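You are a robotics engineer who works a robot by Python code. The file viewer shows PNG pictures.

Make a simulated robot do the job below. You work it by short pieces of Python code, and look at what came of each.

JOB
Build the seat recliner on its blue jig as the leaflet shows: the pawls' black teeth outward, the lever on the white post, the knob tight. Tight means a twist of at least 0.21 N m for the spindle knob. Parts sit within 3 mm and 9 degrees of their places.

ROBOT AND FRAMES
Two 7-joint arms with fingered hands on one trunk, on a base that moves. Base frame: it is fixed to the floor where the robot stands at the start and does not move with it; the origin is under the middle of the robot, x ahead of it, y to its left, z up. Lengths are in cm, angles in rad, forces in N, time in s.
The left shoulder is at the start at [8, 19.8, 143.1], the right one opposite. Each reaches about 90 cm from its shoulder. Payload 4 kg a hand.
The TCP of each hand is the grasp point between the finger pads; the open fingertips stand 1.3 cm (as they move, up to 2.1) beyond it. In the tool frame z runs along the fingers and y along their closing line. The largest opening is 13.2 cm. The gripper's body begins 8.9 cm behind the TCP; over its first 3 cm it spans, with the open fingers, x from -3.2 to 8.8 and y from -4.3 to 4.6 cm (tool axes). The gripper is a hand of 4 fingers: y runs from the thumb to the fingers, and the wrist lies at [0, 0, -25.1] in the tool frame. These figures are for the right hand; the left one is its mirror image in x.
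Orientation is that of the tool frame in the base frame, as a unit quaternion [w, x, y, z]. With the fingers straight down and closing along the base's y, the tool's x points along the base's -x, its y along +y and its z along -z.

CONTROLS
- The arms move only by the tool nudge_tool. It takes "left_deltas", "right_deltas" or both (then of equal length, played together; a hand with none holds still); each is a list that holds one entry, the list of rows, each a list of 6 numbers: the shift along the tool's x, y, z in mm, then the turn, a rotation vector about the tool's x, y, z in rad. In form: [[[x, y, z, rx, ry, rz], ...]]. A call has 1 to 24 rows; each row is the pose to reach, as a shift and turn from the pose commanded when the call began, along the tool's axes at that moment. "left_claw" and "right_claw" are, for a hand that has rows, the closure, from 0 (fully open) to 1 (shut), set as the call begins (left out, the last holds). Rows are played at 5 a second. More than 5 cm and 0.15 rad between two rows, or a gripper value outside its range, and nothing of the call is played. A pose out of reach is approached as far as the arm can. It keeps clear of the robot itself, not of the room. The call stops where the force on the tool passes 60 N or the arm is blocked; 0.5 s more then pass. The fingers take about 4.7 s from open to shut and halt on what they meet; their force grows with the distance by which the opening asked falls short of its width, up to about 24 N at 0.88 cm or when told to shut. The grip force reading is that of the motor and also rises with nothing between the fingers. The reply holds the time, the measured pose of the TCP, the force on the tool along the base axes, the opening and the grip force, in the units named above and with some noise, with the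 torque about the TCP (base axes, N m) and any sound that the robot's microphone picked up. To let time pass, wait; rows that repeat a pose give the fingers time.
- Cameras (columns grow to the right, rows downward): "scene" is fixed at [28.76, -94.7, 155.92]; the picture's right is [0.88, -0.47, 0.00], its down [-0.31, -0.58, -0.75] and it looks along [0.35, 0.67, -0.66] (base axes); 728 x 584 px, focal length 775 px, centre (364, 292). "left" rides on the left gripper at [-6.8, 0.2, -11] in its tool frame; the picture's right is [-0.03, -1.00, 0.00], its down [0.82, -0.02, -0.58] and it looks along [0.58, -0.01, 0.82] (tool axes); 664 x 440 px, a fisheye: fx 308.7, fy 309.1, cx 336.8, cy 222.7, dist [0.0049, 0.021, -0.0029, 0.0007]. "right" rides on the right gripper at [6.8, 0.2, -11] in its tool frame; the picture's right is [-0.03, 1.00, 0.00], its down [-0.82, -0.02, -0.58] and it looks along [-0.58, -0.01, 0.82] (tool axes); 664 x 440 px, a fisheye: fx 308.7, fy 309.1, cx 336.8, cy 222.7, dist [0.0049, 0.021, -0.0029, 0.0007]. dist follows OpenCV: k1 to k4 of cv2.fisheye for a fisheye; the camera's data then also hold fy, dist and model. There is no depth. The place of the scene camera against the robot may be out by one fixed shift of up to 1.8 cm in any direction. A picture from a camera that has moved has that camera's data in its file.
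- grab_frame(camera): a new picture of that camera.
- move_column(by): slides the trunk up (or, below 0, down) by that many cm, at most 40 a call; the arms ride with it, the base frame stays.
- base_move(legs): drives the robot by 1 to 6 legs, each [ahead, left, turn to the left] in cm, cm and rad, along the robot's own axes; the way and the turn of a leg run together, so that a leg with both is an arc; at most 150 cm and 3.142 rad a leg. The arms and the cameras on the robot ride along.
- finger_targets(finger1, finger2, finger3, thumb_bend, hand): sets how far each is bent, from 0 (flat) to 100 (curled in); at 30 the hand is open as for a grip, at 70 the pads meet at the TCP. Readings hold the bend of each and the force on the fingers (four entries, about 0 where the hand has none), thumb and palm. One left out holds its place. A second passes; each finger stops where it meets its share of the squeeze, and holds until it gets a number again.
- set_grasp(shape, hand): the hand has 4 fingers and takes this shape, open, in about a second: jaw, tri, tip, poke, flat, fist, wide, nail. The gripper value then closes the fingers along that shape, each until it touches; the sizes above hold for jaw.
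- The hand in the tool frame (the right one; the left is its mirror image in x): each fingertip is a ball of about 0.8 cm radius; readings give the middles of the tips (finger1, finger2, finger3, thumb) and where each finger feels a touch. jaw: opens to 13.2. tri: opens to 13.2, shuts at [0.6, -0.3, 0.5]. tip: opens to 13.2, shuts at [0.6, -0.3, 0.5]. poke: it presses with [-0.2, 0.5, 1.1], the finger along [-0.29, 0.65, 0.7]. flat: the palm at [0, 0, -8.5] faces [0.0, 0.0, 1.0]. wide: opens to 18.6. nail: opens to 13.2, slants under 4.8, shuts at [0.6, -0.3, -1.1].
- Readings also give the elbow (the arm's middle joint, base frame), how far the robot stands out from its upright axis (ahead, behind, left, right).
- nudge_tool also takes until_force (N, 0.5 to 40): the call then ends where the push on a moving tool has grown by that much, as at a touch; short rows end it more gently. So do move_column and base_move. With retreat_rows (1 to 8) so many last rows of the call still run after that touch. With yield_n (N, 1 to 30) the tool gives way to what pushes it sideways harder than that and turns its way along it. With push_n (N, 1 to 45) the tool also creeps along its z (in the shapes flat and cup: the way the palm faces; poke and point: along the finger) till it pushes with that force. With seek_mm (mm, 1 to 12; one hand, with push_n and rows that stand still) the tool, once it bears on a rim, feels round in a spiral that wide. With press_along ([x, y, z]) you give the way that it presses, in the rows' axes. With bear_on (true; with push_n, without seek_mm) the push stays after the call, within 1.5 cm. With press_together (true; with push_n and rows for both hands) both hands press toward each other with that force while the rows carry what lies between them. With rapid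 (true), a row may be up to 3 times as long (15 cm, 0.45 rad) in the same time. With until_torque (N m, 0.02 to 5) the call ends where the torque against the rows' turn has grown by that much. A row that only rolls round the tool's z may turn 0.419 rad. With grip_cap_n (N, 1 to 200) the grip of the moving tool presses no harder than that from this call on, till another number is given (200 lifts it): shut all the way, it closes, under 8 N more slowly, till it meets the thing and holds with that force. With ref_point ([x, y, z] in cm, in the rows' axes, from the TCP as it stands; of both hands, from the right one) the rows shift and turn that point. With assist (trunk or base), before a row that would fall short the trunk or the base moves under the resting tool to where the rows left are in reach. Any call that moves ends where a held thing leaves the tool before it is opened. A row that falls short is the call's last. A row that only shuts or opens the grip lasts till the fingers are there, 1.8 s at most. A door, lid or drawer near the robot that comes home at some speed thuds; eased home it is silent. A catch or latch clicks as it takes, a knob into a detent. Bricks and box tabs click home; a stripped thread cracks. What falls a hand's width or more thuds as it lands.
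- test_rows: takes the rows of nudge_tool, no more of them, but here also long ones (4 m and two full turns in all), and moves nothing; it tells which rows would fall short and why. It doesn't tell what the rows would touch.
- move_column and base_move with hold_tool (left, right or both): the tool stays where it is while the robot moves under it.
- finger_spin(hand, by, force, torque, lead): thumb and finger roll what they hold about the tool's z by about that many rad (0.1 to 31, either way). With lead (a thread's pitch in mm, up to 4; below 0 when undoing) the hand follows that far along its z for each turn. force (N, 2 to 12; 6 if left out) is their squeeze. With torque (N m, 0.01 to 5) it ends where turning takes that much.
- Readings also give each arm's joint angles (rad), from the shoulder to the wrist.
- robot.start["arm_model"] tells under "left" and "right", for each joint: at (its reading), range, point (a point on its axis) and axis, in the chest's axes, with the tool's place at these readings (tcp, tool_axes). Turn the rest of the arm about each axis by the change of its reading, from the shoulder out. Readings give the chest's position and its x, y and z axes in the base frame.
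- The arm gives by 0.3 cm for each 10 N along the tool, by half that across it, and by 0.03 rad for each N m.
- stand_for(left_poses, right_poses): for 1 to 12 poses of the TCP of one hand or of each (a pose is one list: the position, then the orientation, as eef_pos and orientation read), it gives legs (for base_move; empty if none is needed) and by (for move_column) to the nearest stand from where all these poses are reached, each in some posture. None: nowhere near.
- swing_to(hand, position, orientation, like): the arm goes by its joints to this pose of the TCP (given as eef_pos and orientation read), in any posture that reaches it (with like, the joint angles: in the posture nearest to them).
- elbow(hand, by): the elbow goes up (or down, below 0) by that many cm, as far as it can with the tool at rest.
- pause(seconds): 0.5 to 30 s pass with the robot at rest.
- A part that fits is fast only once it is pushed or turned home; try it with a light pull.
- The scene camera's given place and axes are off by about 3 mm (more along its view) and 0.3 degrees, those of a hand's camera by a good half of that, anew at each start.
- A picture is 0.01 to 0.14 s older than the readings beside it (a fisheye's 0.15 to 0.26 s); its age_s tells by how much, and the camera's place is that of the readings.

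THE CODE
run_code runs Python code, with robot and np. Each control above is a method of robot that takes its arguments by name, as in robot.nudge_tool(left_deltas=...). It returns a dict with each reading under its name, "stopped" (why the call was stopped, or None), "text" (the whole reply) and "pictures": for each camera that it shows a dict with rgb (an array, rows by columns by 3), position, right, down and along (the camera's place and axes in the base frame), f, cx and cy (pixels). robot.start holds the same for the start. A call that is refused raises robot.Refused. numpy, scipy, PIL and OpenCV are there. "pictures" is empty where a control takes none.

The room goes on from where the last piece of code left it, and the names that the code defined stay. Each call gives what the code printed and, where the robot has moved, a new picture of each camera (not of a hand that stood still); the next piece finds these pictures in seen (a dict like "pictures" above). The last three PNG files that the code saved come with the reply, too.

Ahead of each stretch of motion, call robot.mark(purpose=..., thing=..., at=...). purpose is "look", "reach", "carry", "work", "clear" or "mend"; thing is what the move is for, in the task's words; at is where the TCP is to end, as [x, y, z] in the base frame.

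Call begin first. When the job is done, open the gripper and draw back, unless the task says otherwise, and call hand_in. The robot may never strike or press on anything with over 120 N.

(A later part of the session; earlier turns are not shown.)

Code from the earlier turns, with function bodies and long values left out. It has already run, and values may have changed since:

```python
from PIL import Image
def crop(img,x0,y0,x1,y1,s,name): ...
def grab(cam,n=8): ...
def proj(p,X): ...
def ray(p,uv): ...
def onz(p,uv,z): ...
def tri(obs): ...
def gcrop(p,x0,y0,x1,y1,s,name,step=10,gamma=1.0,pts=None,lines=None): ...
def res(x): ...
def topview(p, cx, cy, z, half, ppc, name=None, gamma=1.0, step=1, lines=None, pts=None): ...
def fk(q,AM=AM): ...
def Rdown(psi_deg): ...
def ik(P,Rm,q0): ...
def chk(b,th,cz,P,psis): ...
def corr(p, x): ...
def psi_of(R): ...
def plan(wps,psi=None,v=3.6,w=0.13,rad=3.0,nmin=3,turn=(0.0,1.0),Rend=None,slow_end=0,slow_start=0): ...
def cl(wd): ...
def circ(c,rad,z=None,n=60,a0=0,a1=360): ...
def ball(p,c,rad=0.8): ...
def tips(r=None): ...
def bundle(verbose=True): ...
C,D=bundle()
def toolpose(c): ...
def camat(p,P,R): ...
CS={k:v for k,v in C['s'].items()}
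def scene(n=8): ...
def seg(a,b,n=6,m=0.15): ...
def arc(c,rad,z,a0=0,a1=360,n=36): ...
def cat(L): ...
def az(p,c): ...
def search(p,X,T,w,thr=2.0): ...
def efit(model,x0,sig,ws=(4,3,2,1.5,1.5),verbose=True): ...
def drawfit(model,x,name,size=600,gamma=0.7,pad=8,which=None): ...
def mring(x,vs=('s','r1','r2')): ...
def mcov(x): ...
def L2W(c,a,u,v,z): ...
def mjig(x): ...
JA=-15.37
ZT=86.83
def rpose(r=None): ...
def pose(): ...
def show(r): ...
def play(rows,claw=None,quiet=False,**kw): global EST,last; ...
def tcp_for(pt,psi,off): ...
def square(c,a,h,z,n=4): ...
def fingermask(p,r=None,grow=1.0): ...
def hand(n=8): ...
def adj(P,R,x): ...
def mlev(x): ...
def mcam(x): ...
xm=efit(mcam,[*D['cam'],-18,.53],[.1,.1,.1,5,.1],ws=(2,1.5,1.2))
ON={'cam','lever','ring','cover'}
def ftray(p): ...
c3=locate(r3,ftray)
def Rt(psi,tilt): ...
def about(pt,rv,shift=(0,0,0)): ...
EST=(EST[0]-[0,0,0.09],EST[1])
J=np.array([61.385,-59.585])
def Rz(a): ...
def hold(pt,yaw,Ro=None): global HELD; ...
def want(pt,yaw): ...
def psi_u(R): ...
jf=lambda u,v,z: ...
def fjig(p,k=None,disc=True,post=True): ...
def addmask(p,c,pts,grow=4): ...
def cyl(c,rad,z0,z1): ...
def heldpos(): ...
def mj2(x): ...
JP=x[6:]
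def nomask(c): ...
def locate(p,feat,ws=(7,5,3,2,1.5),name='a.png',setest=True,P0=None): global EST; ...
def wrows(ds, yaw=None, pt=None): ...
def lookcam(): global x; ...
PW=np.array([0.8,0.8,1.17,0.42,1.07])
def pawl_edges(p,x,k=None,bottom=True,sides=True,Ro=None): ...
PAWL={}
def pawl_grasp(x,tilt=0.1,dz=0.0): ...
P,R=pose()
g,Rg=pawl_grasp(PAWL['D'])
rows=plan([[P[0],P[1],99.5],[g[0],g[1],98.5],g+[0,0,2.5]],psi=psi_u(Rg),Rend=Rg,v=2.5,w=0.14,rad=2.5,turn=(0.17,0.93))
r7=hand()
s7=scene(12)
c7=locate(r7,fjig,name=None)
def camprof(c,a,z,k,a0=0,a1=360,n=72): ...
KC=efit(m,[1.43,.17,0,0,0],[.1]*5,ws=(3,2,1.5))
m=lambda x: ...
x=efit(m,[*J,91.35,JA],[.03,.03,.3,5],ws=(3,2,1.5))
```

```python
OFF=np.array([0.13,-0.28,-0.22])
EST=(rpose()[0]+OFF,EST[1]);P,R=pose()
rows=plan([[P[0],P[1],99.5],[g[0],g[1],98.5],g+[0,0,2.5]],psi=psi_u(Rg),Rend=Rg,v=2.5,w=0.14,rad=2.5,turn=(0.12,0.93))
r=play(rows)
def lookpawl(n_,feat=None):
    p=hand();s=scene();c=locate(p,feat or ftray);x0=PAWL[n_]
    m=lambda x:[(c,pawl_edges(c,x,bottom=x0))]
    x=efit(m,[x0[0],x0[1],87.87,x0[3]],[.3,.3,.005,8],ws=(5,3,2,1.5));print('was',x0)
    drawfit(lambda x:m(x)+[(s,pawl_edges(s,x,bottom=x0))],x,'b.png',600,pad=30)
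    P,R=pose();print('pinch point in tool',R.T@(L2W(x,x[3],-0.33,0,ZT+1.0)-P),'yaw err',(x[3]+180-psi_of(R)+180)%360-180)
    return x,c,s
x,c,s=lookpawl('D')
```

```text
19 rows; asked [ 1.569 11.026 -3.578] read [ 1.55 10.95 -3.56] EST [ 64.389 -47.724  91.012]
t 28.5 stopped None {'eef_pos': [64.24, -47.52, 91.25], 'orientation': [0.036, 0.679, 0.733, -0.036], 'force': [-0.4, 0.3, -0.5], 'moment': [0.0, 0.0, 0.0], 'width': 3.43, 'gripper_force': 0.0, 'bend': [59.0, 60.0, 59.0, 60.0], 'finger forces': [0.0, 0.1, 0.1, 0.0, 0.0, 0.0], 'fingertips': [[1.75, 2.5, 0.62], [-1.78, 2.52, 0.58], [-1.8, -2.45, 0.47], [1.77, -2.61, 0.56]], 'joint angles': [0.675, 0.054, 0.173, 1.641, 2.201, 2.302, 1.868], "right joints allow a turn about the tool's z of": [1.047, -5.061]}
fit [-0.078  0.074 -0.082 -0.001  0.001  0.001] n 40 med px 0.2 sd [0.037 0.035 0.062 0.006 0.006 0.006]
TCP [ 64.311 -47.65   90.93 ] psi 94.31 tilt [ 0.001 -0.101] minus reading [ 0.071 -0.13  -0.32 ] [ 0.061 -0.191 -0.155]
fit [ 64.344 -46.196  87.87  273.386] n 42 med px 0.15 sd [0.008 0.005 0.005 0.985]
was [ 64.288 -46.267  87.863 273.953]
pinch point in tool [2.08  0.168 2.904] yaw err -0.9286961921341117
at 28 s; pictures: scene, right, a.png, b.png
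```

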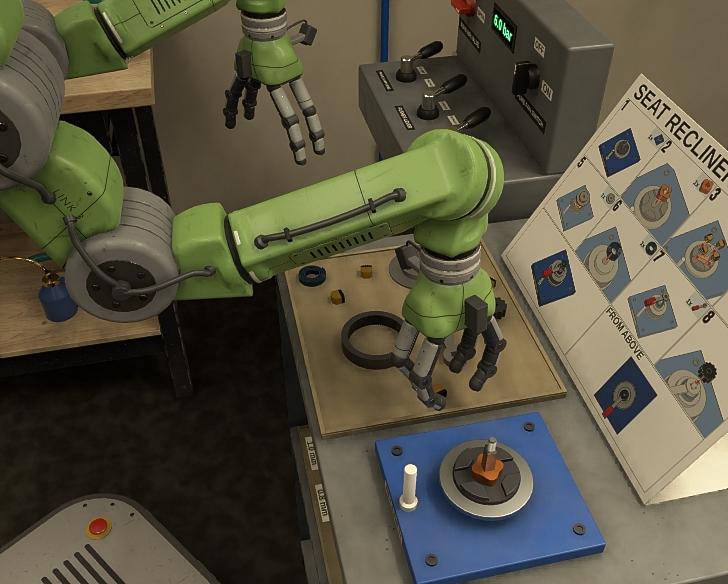

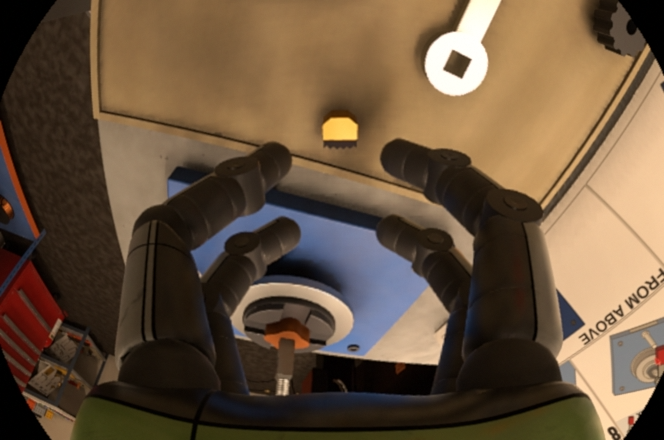

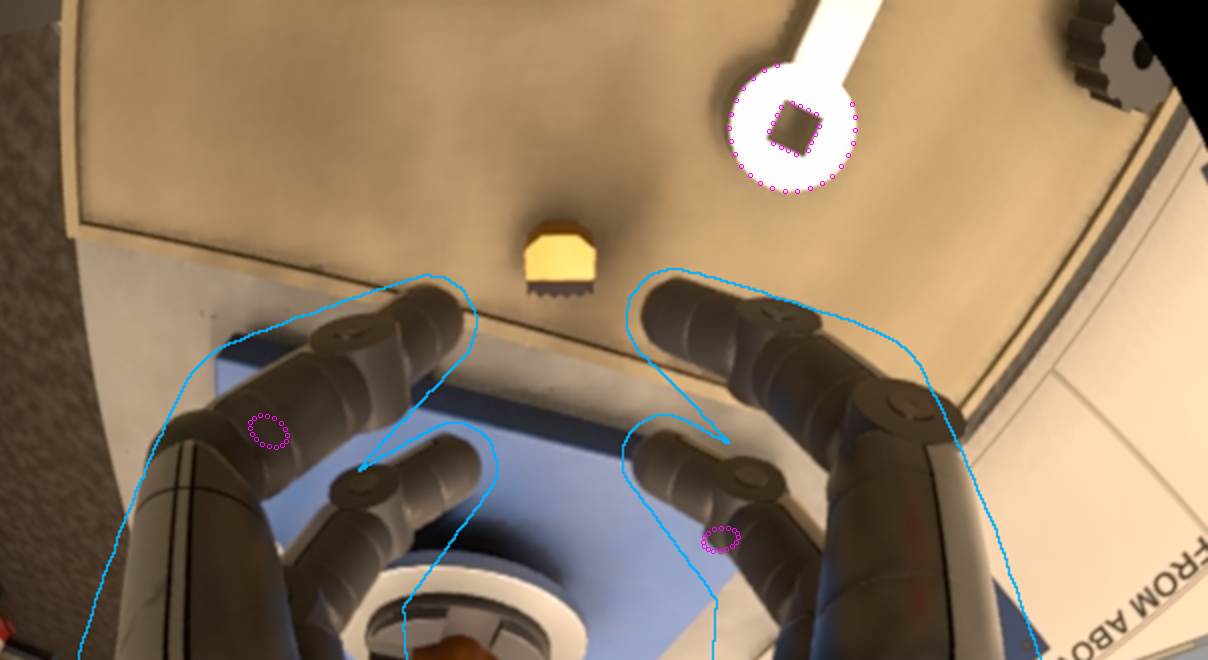

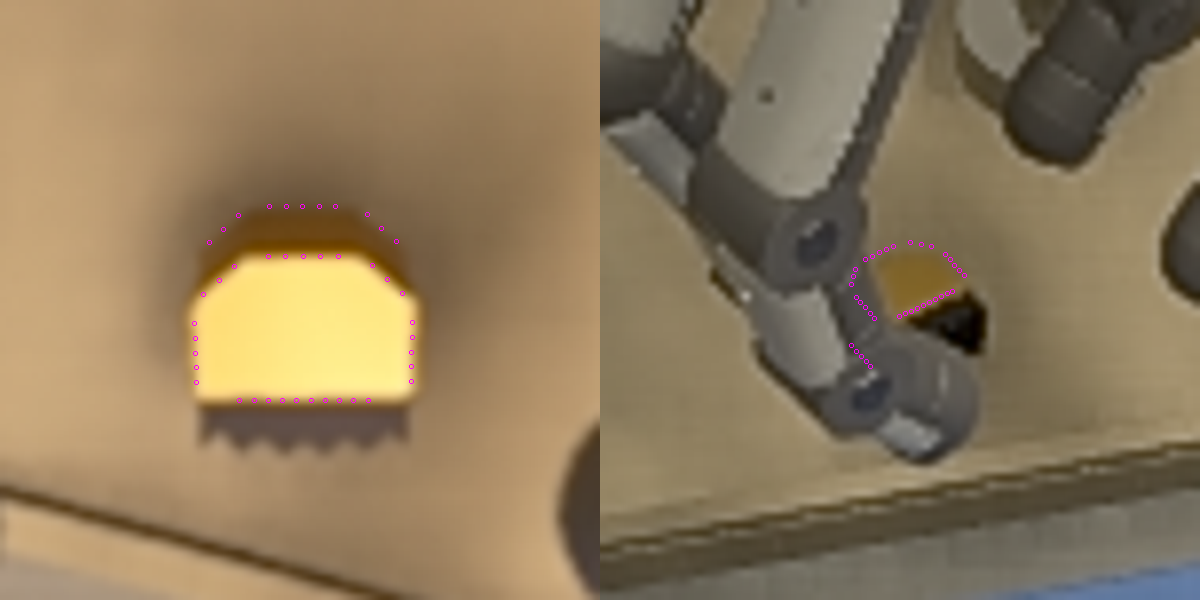

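```python
ON|={'A','B','C','D'}
for k in PAWL: PAWL[k][2]=87.87
PAWL['A'][:2]+=[0.04,0.09]
_ft=ftray
def ftray(p):
    L=[_ft(p)]+[pawl_edges(p,PAWL[k],bottom=False) for k in 'ABCD' if k in ON]
    L+=[arc(J,JP[3],JP[4],az(p,J)+60,az(p,J)+120,6),arc(J,JP[3],JP[4],az(p,J)-120,az(p,J)-60,6)]
    return cat(L)
x,c,s=lookpawl('D')
g,Rg=pawl_grasp(x,dz=0.02)
r=play(plan([g+[0,0,1],g],psi=psi_u(Rg),Rend=Rg,v=1.2),claw=cl(2.7))
x,c,s=lookpawl('D')
```

```text
fit [-0.017  0.008  0.191  0.001  0.011  0.002] n 77 med px 0.22 sd [0.014 0.011 0.02  0.002 0.004 0.001]
TCP [ 64.294 -47.642  91.12 ] psi 94.46 tilt [-0.009 -0.099] minus reading [ 0.054 -0.122 -0.13 ] [ 0.044 -0.183  0.035]
fit [ 64.293 -46.262  87.871 273.602] n 42 med px 0.15 sd [0.009 0.005 0.005 0.97 ]
was [ 64.288 -46.267  87.87  273.953]
pinch point in tool [2.02  0.165 3.104] yaw err -0.8588438307572233
5 rows; asked [ 0.091 -0.079 -2.588] read [ 0.   -0.05 -2.6 ] EST [ 64.385 -47.72   88.532]
t 29.8 stopped None {'eef_pos': [64.24, -47.57, 88.65], 'orientation': [0.041, 0.684, 0.728, -0.031], 'force': [-0.2, 0.0, 1.9], 'moment': [0.06, 0.06, 0.04], 'width': 2.75, 'gripper_force': 0.1, 'bend': [62.0, 62.0, 62.0, 61.0], 'finger forces': [0.0, 0.1, 0.0, 0.0, 2.3, 0.1], 'fingertips': [[1.87, 2.18, 0.49], [-1.81, 2.17, 0.34], [-1.83, -2.24, 0.44], [1.82, -2.15, 0.48]], 'touch': [None, None, None, [2.32, -2.28, 1.36]], 'joint angles': [0.679, 0.066, 0.115, 1.607, 2.302, 2.155, 1.981], "right joints allow a turn about the tool's z of": [0.873, -5.061]}
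fit [-0.061  0.063 -0.074  0.002  0.012 -0.   ] n 77 med px 0.17 sd [0.005 0.007 0.015 0.002 0.003 0.001]
TCP [ 64.324 -47.658  88.458] psi 93.55 tilt [ 0.006 -0.099] minus reading [ 0.084 -0.088 -0.192] [-0.125 -0.156 -0.13 ]
fit [ 64.294 -46.264  87.87  273.676] n 42 med px 0.2 sd [0.009 0.005 0.005 0.913]
was [ 64.288 -46.267  87.87  273.953]
pinch point in tool [1.776 0.055 0.455] yaw err 0.12873985799501497
at 30 s; pictures: scene, right, a.png, b.png
```

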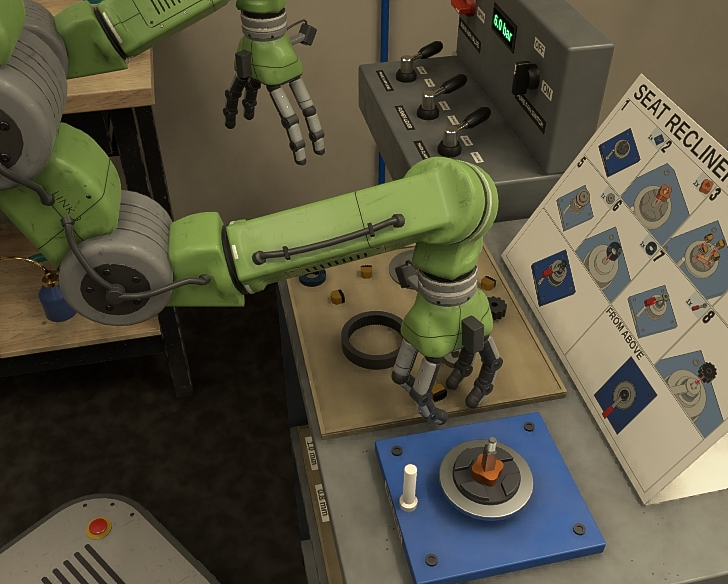

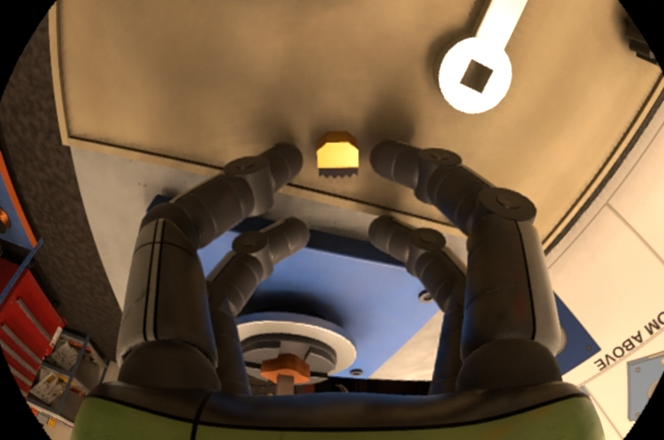

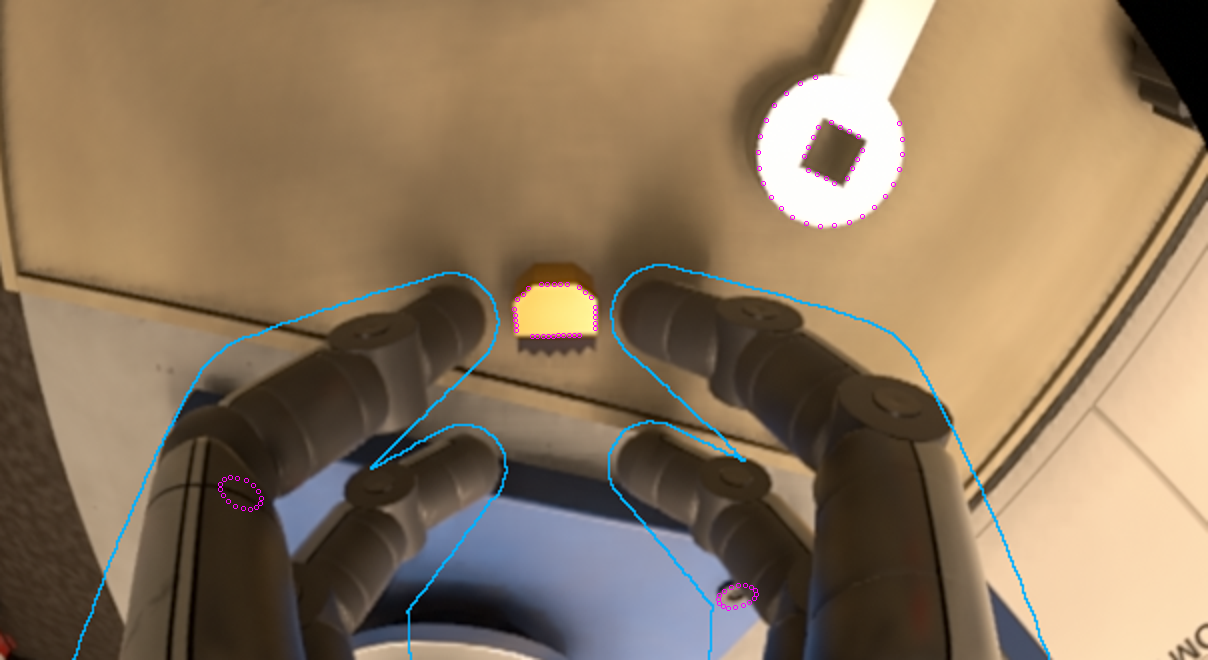

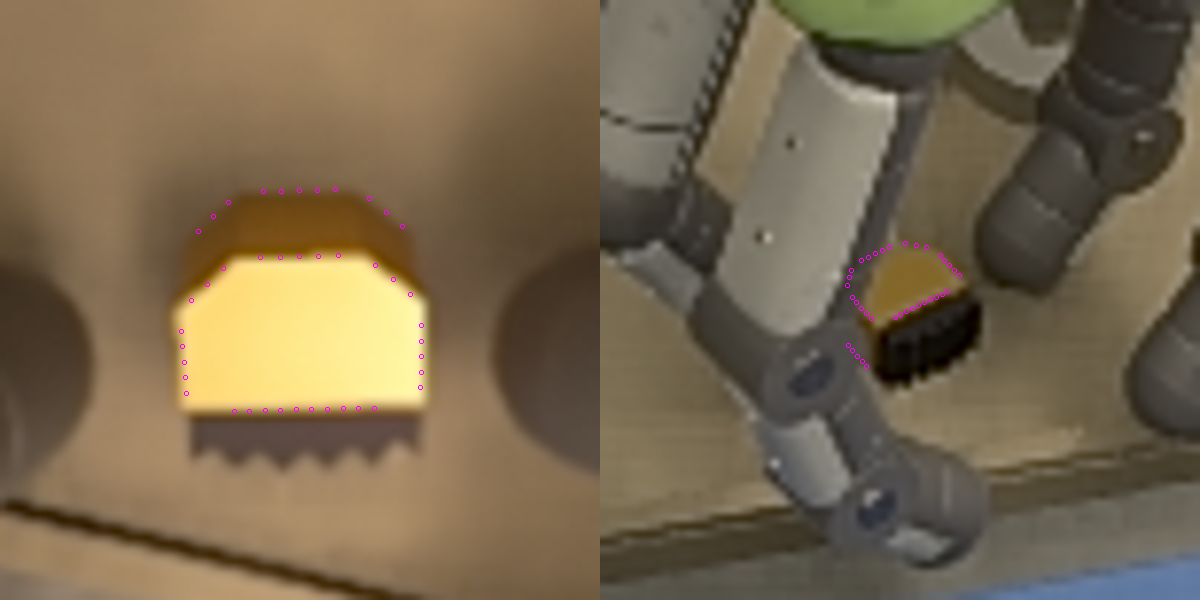

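```python
r=play(wrows([[0,0,0.1]]*2),claw=1,grip_cap_n=10)
x,c,s=lookpawl('D')
```

```text
2 rows; asked [0.  0.  0.1] read [0.04 0.05 0.1 ] EST [ 64.324 -47.658  88.558]
t 30.7 stopped None {'eef_pos': [64.28, -47.52, 88.75], 'orientation': [0.041, 0.684, 0.728, -0.03], 'force': [-1.0, -0.6, 2.0], 'moment': [0.01, 0.05, 0.0], 'width': 1.12, 'gripper_force': 0.0, 'bend': [66.0, 67.0, 66.0, 67.0], 'finger forces': [1.8, 0.0, 0.0, 0.0, 2.8, 0.1], 'fingertips': [[1.78, 1.48, 0.56], [-1.79, 1.34, 0.53], [-1.84, -1.47, 0.59], [1.79, -1.48, 0.62]], 'touch': [[1.86, 0.92, 0.83], None, None, [1.98, -1.07, 0.9]], 'joint angles': [0.679, 0.066, 0.115, 1.609, 2.3, 2.157, 1.979], "right joints allow a turn about the tool's z of": [0.873, -5.061]}
fit [ 0.062 -0.015 -0.213  0.001  0.014  0.   ] n 63 med px 0.15 sd [0.008 0.008 0.017 0.002 0.003 0.001]
TCP [ 64.386 -47.673  88.345] psi 93.6 tilt [ 0.004 -0.098] minus reading [ 0.106 -0.153 -0.405] [-0.091 -0.058 -0.141]
fit [ 64.319 -46.264  87.869 274.742] n 28 med px 0.11 sd [0.016 0.005 0.005 1.015]
was [ 64.288 -46.267  87.87  273.953]
pinch point in tool [1.782 0.015 0.341] yaw err 1.143061344222133
at 31 s; pictures: scene, right, a.png, b.png
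```

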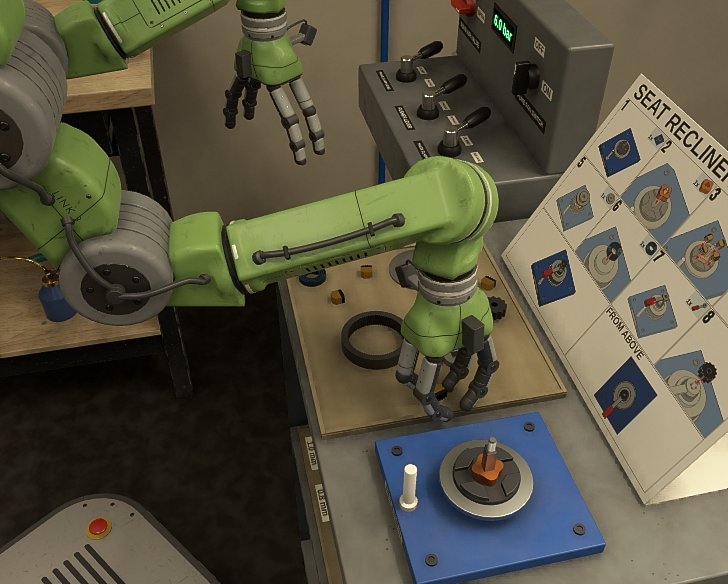

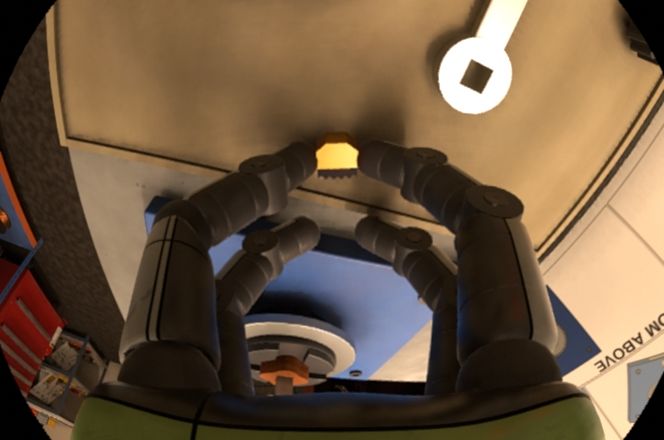

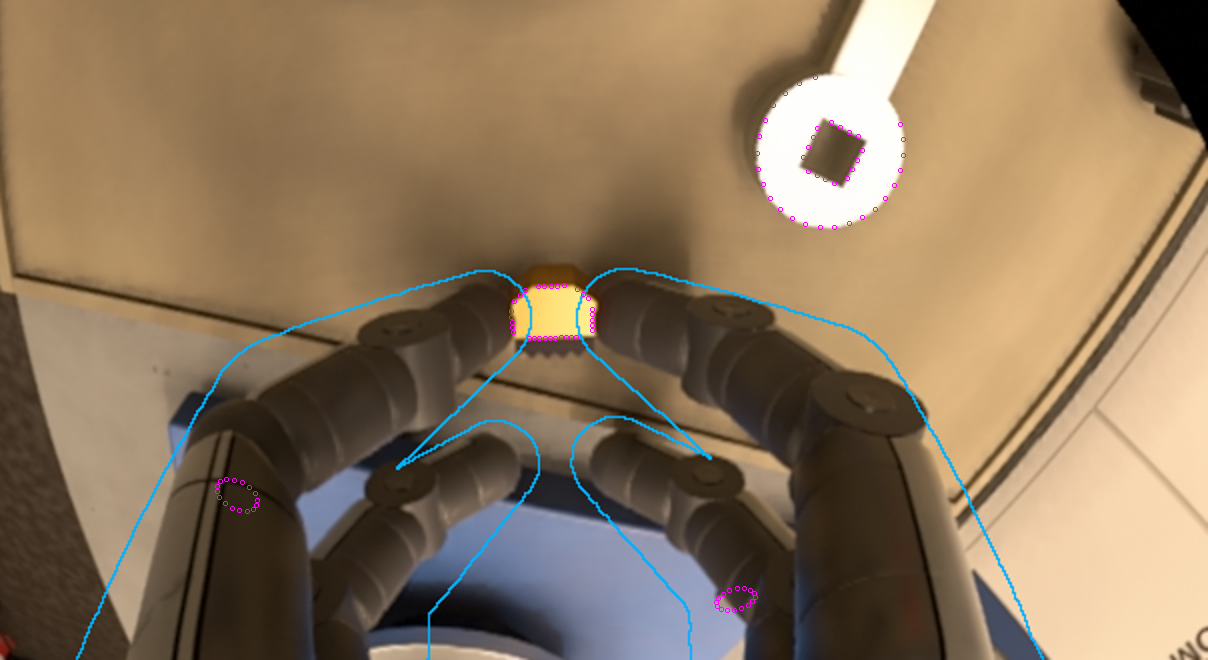

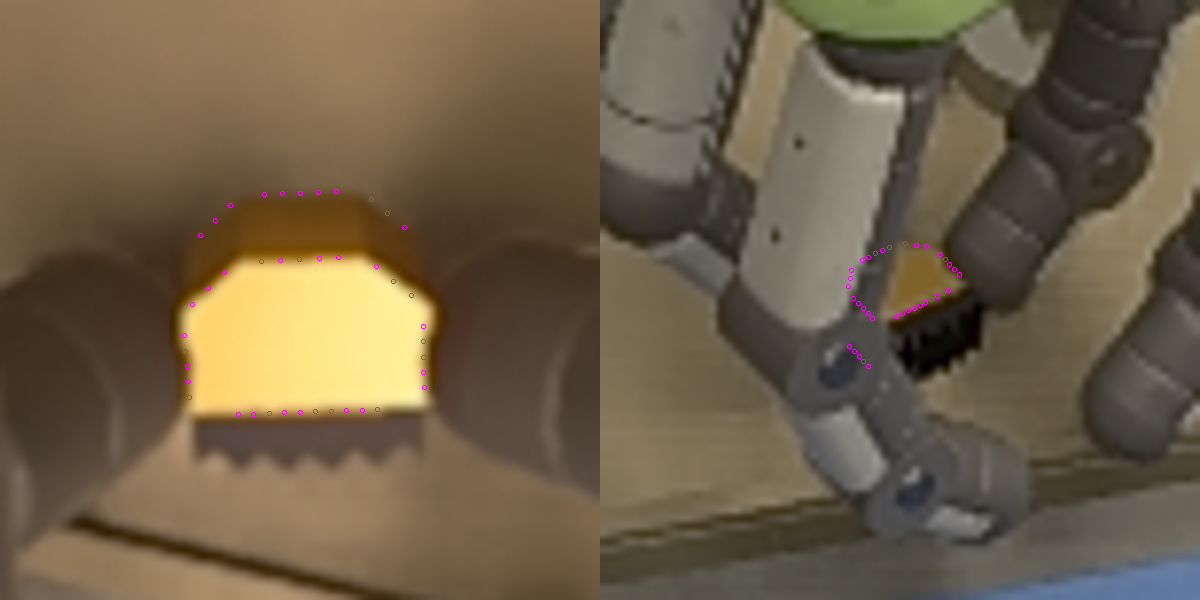

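```python
r=play([[0]*6]*2,claw=1,grip_cap_n=10)
x,c,s=lookpawl('D')
```

```text
2 rows; asked [0. 0. 0.] read [ 0.17 -0.04 -0.27] EST [ 64.386 -47.673  88.345]
t 31.6 stopped None {'left_mean force': [-0.38, -0.17, 0.19], 'eef_pos': [64.45, -47.56, 88.48], 'orientation': [0.041, 0.684, 0.728, -0.03], 'force': [-0.2, 0.6, 0.9], 'mean force': [0.01, -0.01, 0.75], 'moment': [0.05, -0.01, -0.02], 'width': 0.7, 'gripper_force': 9.6, 'bend': [66.0, 71.0, 71.0, 66.0], 'finger forces': [7.8, 0.1, 0.1, 0.0, 8.5, 0.0], 'fingertips': [[1.81, 1.38, 0.53], [-1.77, 0.54, 0.51], [-1.81, -0.62, 0.53], [1.88, -1.32, 0.46]], 'touch': [[1.81, 0.86, 0.44], None, None, [1.83, -0.81, 0.64]], 'joint angles': [0.679, 0.066, 0.115, 1.607, 2.302, 2.155, 1.981], "right joints allow a turn about the tool's z of": [0.873, -5.061]}
fit [-0.017  0.015  0.006  0.001  0.016  0.   ] n 60 med px 0.18 sd [0.009 0.008 0.017 0.002 0.003 0.001]
TCP [ 64.369 -47.658  88.351] psi 93.53 tilt [ 0.001 -0.099] minus reading [-0.081 -0.098 -0.129] [-0.094 -0.148 -0.058]
fit [ 64.363 -46.254  87.87  273.906] n 25 med px 0.13 sd [0.018 0.006 0.005 1.207]
was [ 64.288 -46.267  87.87  273.953]
pinch point in tool [1.774 0.08  0.347] yaw err 0.3784815386579794
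at 32 s; pictures: scene, right, a.png, b.png
```

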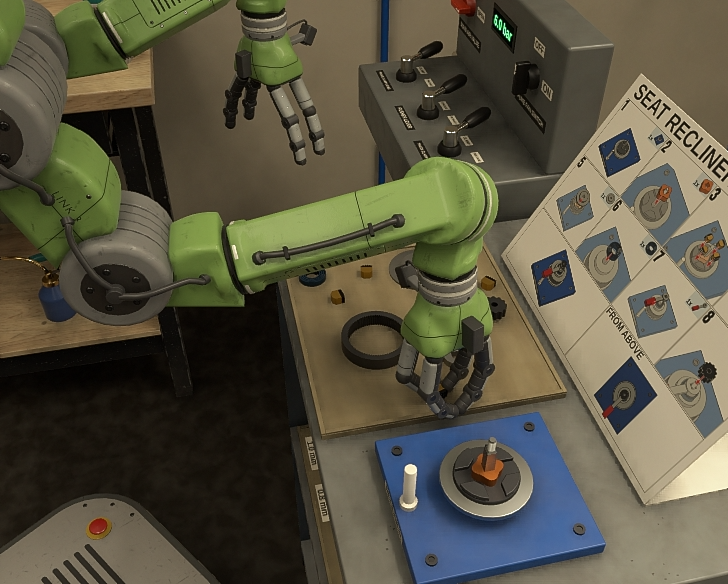

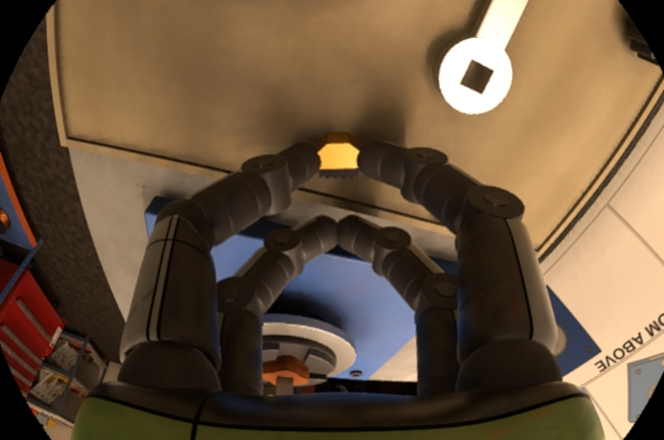

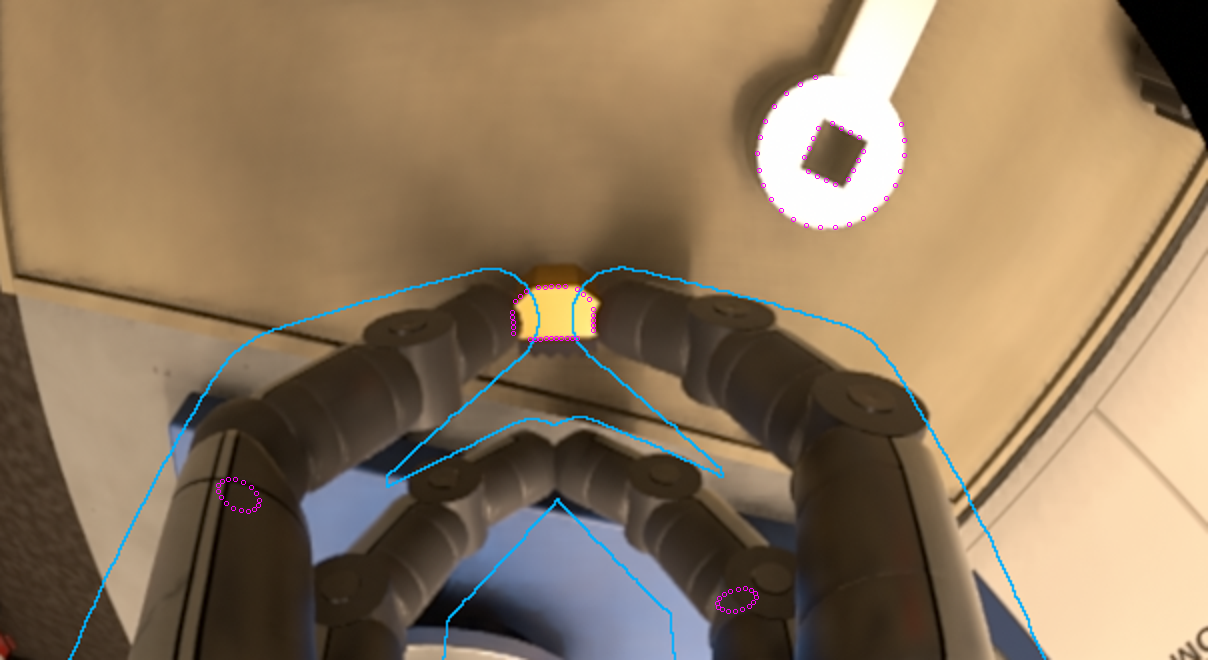

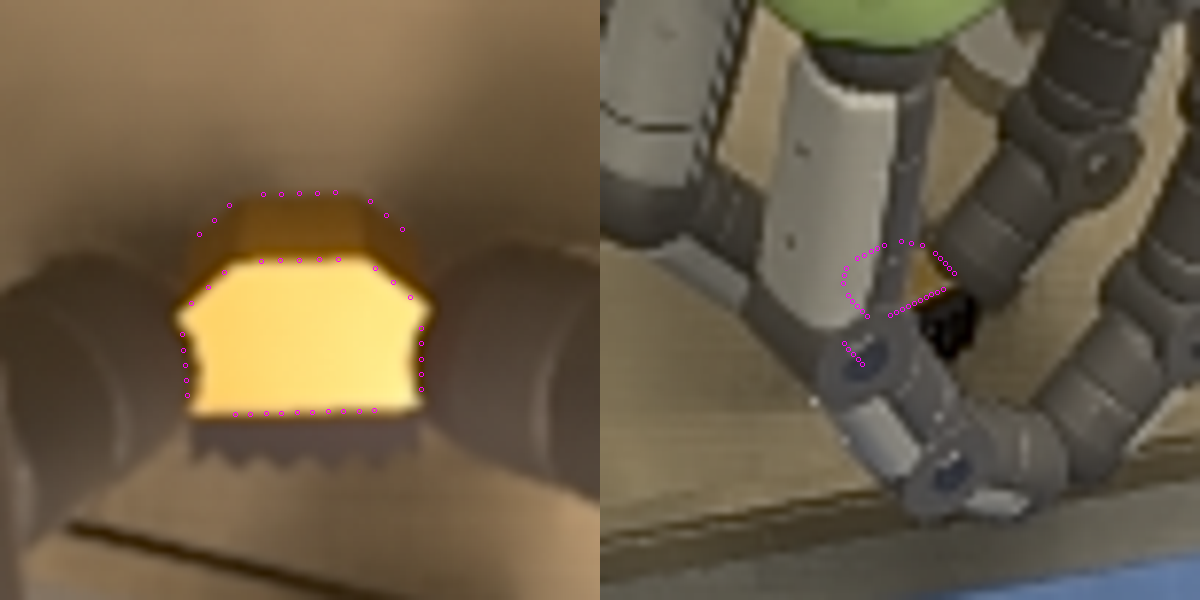

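```python
RB=2.87;ZD=90.38
def slot(phi,z): return L2W(J,phi,RB,0,z)
def carry_pawl(n_,x,phi,psi=None,turn=(0.15,0.8),w=0.14,v=3.0,hz=92.45,**kw):
    hold(x[:3],x[3]);ON.discard(n_);P,R=pose()
    g,Rg=want(slot(phi,hz),phi)
    robot.mark(purpose='carry',thing='pawl',at=(g-[0,0,0.6]).tolist())
    rows=plan([[P[0],P[1],99.3],[g[0],g[1],99.3],g],psi=psi_u(Rg),Rend=Rg,v=v,w=w,rad=3,slow_start=1.0,slow_end=0.5,turn=turn)
    t=robot.test_rows(right_deltas=[rows])['text'];print(len(rows),t)
    assert t.startswith('every')
    return play(rows,**kw)
PLACED={}
def lookjig(extra=None,name=None,n=8):
    p=hand(n);s=scene(n);c0=camat(p,*pose());addmask(p,c0,cyl(J,.75,90,95.8));addmask(p,c0,cyl(J,1.65,90.4,91.4))
    for q in PLACED.values(): addmask(p,c0,cyl(L2W(q,q[3],-.4,0,0),1.1,90.4,91.5),2)
    if extra is not None: addmask(p,c0,extra)
    return locate(p,fjig,name=name),s
def slotlines(phi,z):
    return [[L2W(J,phi,1.5,sg*.89,z),L2W(J,phi,3.2,sg*.89,z)] for sg in(-1,1)]
def lookheld(phi):
    h=heldpos();c,s=lookjig(cyl(L2W(h,phi,-.4,0,0),1.2,h[2]-1.1,h[2]));h=heldpos();cc=nomask(c)
    m=lambda x:[(cc,pawl_edges(cc,x,bottom=False,sides=False))]
    x=efit(m,[*h,phi],[.2,.2,.005,8],ws=(4,3,2,1.5))
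    P,R=pose();e=Rz(phi).T@(x[:3]-slot(phi,0));print('radial err %.3f lateral err %.3f yaw err %.2f top z %.2f'%(e[0],e[1],x[3]-phi,x[2]),'in tool',R.T@(x[:3]-P),HELD[0])
    u=proj(c,h).astype(int);gcrop(c,u[0]-60,u[1]-70,u[0]+60,u[1]+50,6,'a.png',gamma=.7,step=0,pts=proj(c,pawl_edges(c,x,bottom=x)[0]),lines=[proj(c,L) for L in slotlines(phi,90.76)])
    u=proj(s,h).astype(int);gcrop(s,u[0]-45,u[1]-45,u[0]+45,u[1]+45,8,'b.png',gamma=.6,step=0,pts=proj(s,pawl_edges(s,x,bottom=x)[0]))
    return x,c,s
PHI=JA+270
r=carry_pawl('D',x,PHI)
x,c,s=lookheld(PHI)
```

```text
17 every row is in reach
right fingertips at the last pose, as now bent (base frame): [[61.9, -62.2, 92.5], [60.0, -65.4, 92.8], [58.9, -65.1, 92.8], [59.3, -61.4, 92.5]]
17 rows; asked [ -4.203 -16.021   4.58 ] read [ -4.45 -15.86   4.62] EST [ 60.166 -63.679  92.931]
t 35.4 stopped None {'eef_pos': [60.0, -63.42, 93.1], 'orientation': [0.036, 0.798, 0.601, -0.034], 'force': [-0.1, -0.9, -0.7], 'moment': [0.02, -0.01, 0.01], 'width': 0.7, 'gripper_force': 10.5, 'bend': [67.0, 71.0, 71.0, 66.0], 'finger forces': [8.3, 0.0, 0.0, 0.1, 8.4, 0.1], 'fingertips': [[1.81, 1.38, 0.53], [-1.77, 0.54, 0.51], [-1.81, -0.62, 0.53], [1.88, -1.32, 0.46]], 'touch': [[1.81, 0.87, 0.51], None, None, [1.83, -0.68, 0.58]], 'joint angles': [1.066, 0.22, 0.145, 1.511, 2.227, 2.29, 1.843], "right joints allow a turn about the tool's z of": [1.047, -5.061]}
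fit [-0.127 -0.055 -0.023 -0.004  0.004 -0.   ] n 80 med px 0.26 sd [0.011 0.009 0.008 0.001 0.001 0.002]
TCP [ 60.039 -63.735  92.908] psi 73.93 tilt [-0.012 -0.102] minus reading [ 0.039 -0.315 -0.192] [-0.135 -0.151 -0.113]
fit [ 60.489 -62.419  92.425 253.065] n 18 med px 0.07 sd [0.012 0.006 0.005 1.064]
radial err 0.100 lateral err -0.113 yaw err -1.57 top z 92.42 in tool [1.431 0.062 0.341] [1.442 0.082 0.34 ]
at 35 s; pictures: scene, right, a.png, b.png
```

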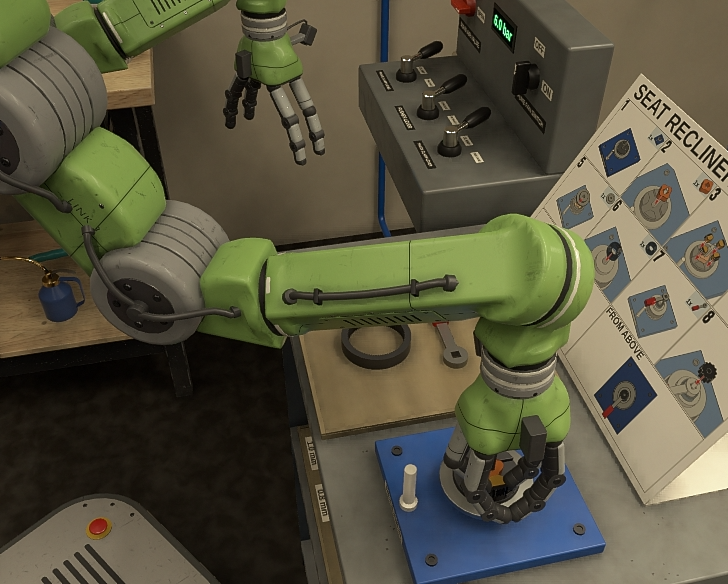

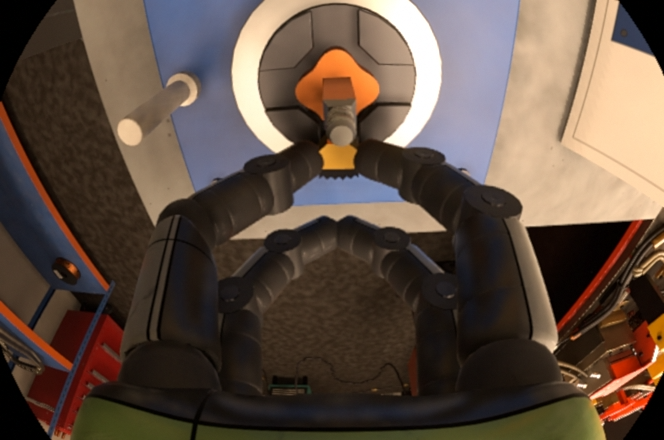

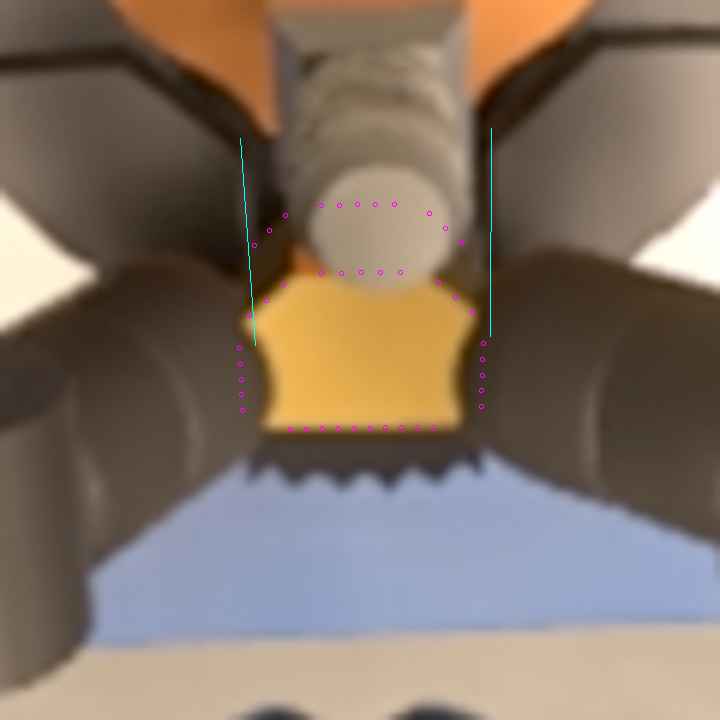

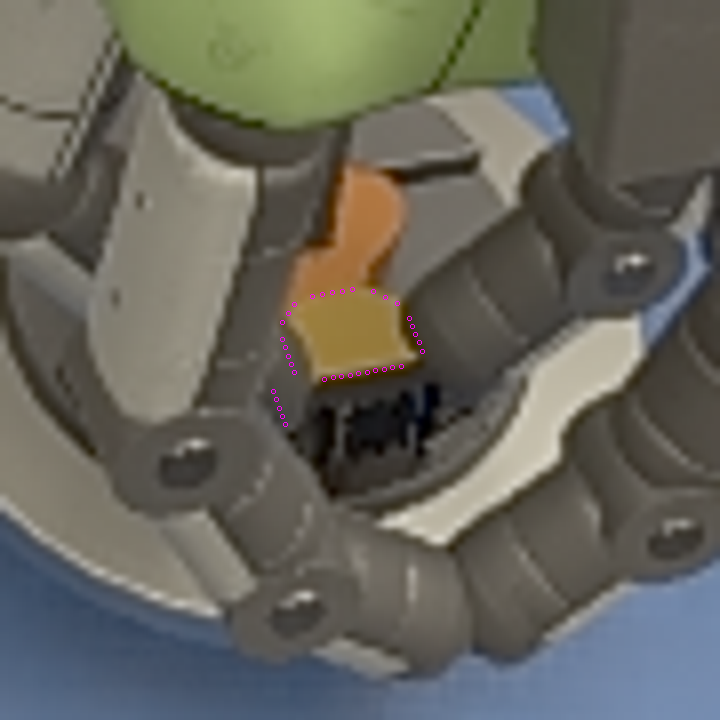

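```python
def align_pawl(x,phi,z=91.87,**kw):
    hold(x[:3],x[3]);d=slot(phi,z)-x[:3];dy=phi-x[3]
    return play(wrows([[d[0],d[1],d[2]*.3],[d[0],d[1],d[2]*.7],d,d],yaw=dy),**kw)
r=align_pawl(x,PHI,until_force=3)
x,c,s=lookheld(PHI)
```

```text
4 rows; asked [ 0.171  0.055 -0.555] read [ 0.16 -0.07 -0.49] EST [ 60.21  -63.68   92.353]
t 36.3 stopped None {'eef_pos': [60.16, -63.49, 92.61], 'orientation': [0.037, 0.79, 0.612, -0.032], 'force': [0.5, -0.5, 0.0], 'moment': [-0.01, -0.01, 0.01], 'width': 0.7, 'gripper_force': 10.2, 'bend': [67.0, 71.0, 71.0, 66.0], 'finger forces': [8.6, 0.1, 0.0, 0.0, 9.0, 0.0], 'fingertips': [[1.81, 1.38, 0.53], [-1.77, 0.54, 0.51], [-1.81, -0.62, 0.53], [1.88, -1.32, 0.46]], 'touch': [[1.83, 0.94, 0.44], None, None, [1.87, -0.75, 0.45]], 'joint angles': [1.065, 0.225, 0.136, 1.503, 2.244, 2.265, 1.838], "right joints allow a turn about the tool's z of": [1.047, -5.061]}
fit [ 0.064 -0.058  0.031 -0.006  0.002  0.001] n 79 med px 0.24 sd [0.01  0.008 0.008 0.002 0.001 0.002]
TCP [ 60.274 -63.738  92.384] psi 75.57 tilt [-0.01  -0.102] minus reading [ 0.114 -0.248 -0.226] [-0.029 -0.141 -0.264]
fit [ 60.693 -62.409  91.9   253.829] n 16 med px 0.04 sd [0.013 0.007 0.005 1.085]
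radial err 0.036 lateral err 0.081 yaw err -0.80 top z 91.90 in tool [1.434 0.069 0.341] [1.431 0.062 0.341]
at 36 s; pictures: scene, right, a.png, b.png
```

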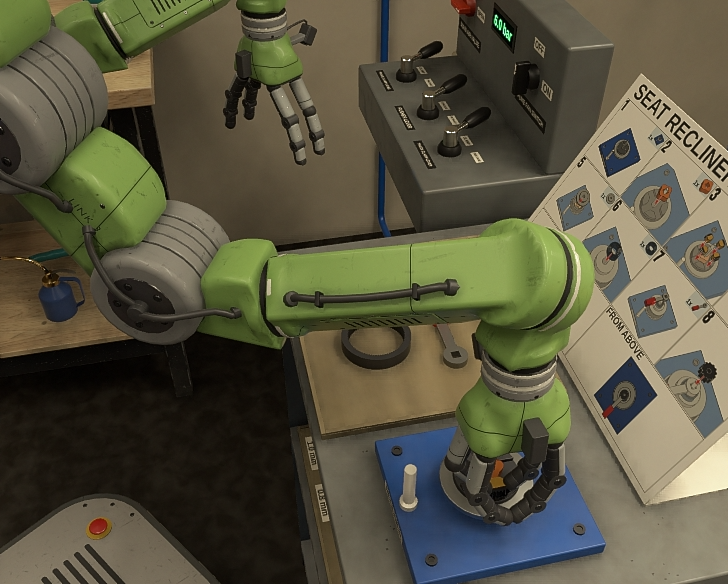

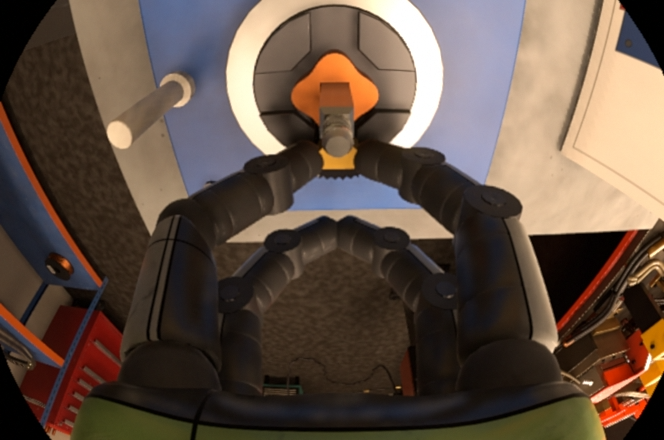

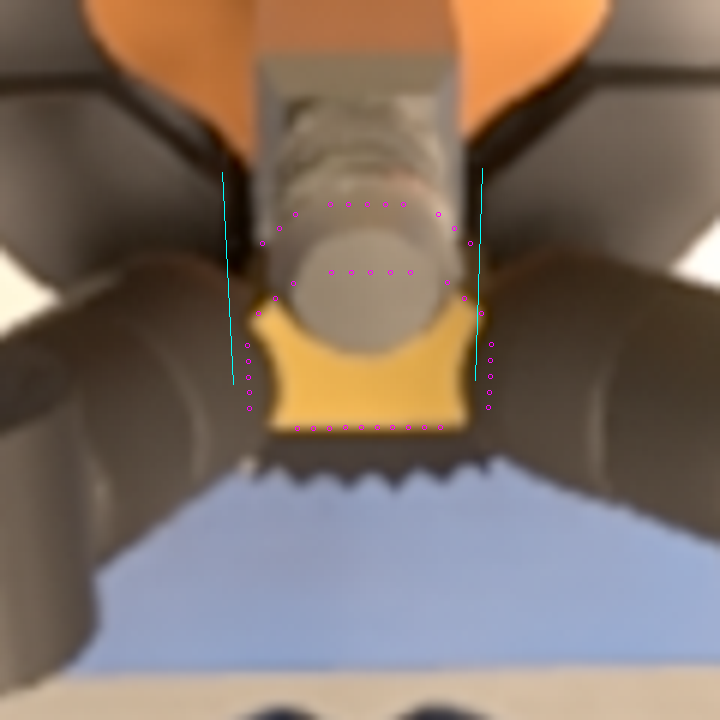

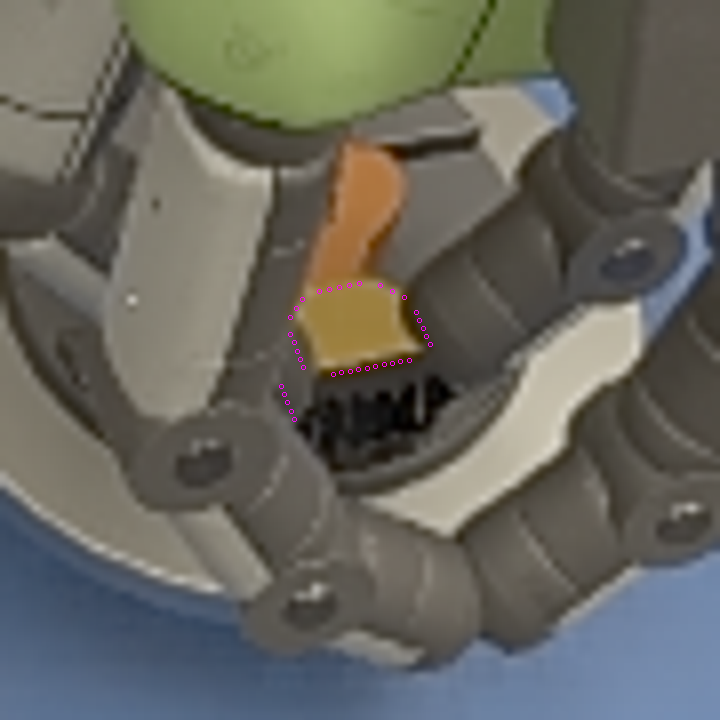

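```python
hold(x[:3],x[3]);d=(slot(PHI,91.8)-x[:3])*[.75,.75,1]
r=play(wrows([[d[0],d[1],0],d,d],yaw=0.6))
x,c,s=lookheld(PHI)
```

```text
3 rows; asked [-0.038  0.038 -0.1  ] read [-0.04  0.05 -0.03] EST [ 60.237 -63.7    92.284]
t 37.0 stopped None {'eef_pos': [60.12, -63.44, 92.58], 'orientation': [0.035, 0.787, 0.615, -0.032], 'force': [0.6, 0.1, 2.2], 'moment': [0.08, 0.03, -0.01], 'width': 0.71, 'gripper_force': 9.7, 'bend': [67.0, 71.0, 71.0, 66.0], 'finger forces': [9.1, 0.0, 0.1, 0.1, 11.5, 0.0], 'fingertips': [[1.81, 1.38, 0.53], [-1.77, 0.54, 0.51], [-1.81, -0.62, 0.53], [1.88, -1.32, 0.46]], 'touch': [[1.84, 0.92, 0.49], None, None, [1.95, -0.9, 0.67]], 'joint angles': [1.065, 0.223, 0.136, 1.501, 2.246, 2.264, 1.829], "right joints allow a turn about the tool's z of": [1.047, -4.887]}
fit [-0.008  0.052  0.045 -0.005  0.002  0.003] n 76 med px 0.26 sd [0.01  0.009 0.009 0.002 0.001 0.002]
TCP [ 60.229 -63.648  92.329] psi 76.11 tilt [-0.009 -0.103] minus reading [ 0.109 -0.208 -0.251] [-0.136 -0.28  -0.256]
fit [ 60.633 -62.313  91.845 254.792] n 17 med px 0.04 sd [0.016 0.006 0.005 1.068]
radial err -0.040 lateral err -0.001 yaw err 0.16 top z 91.84 in tool [1.435 0.067 0.341] [1.434 0.069 0.341]
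at 37 s; pictures: scene, a.png, b.png
```

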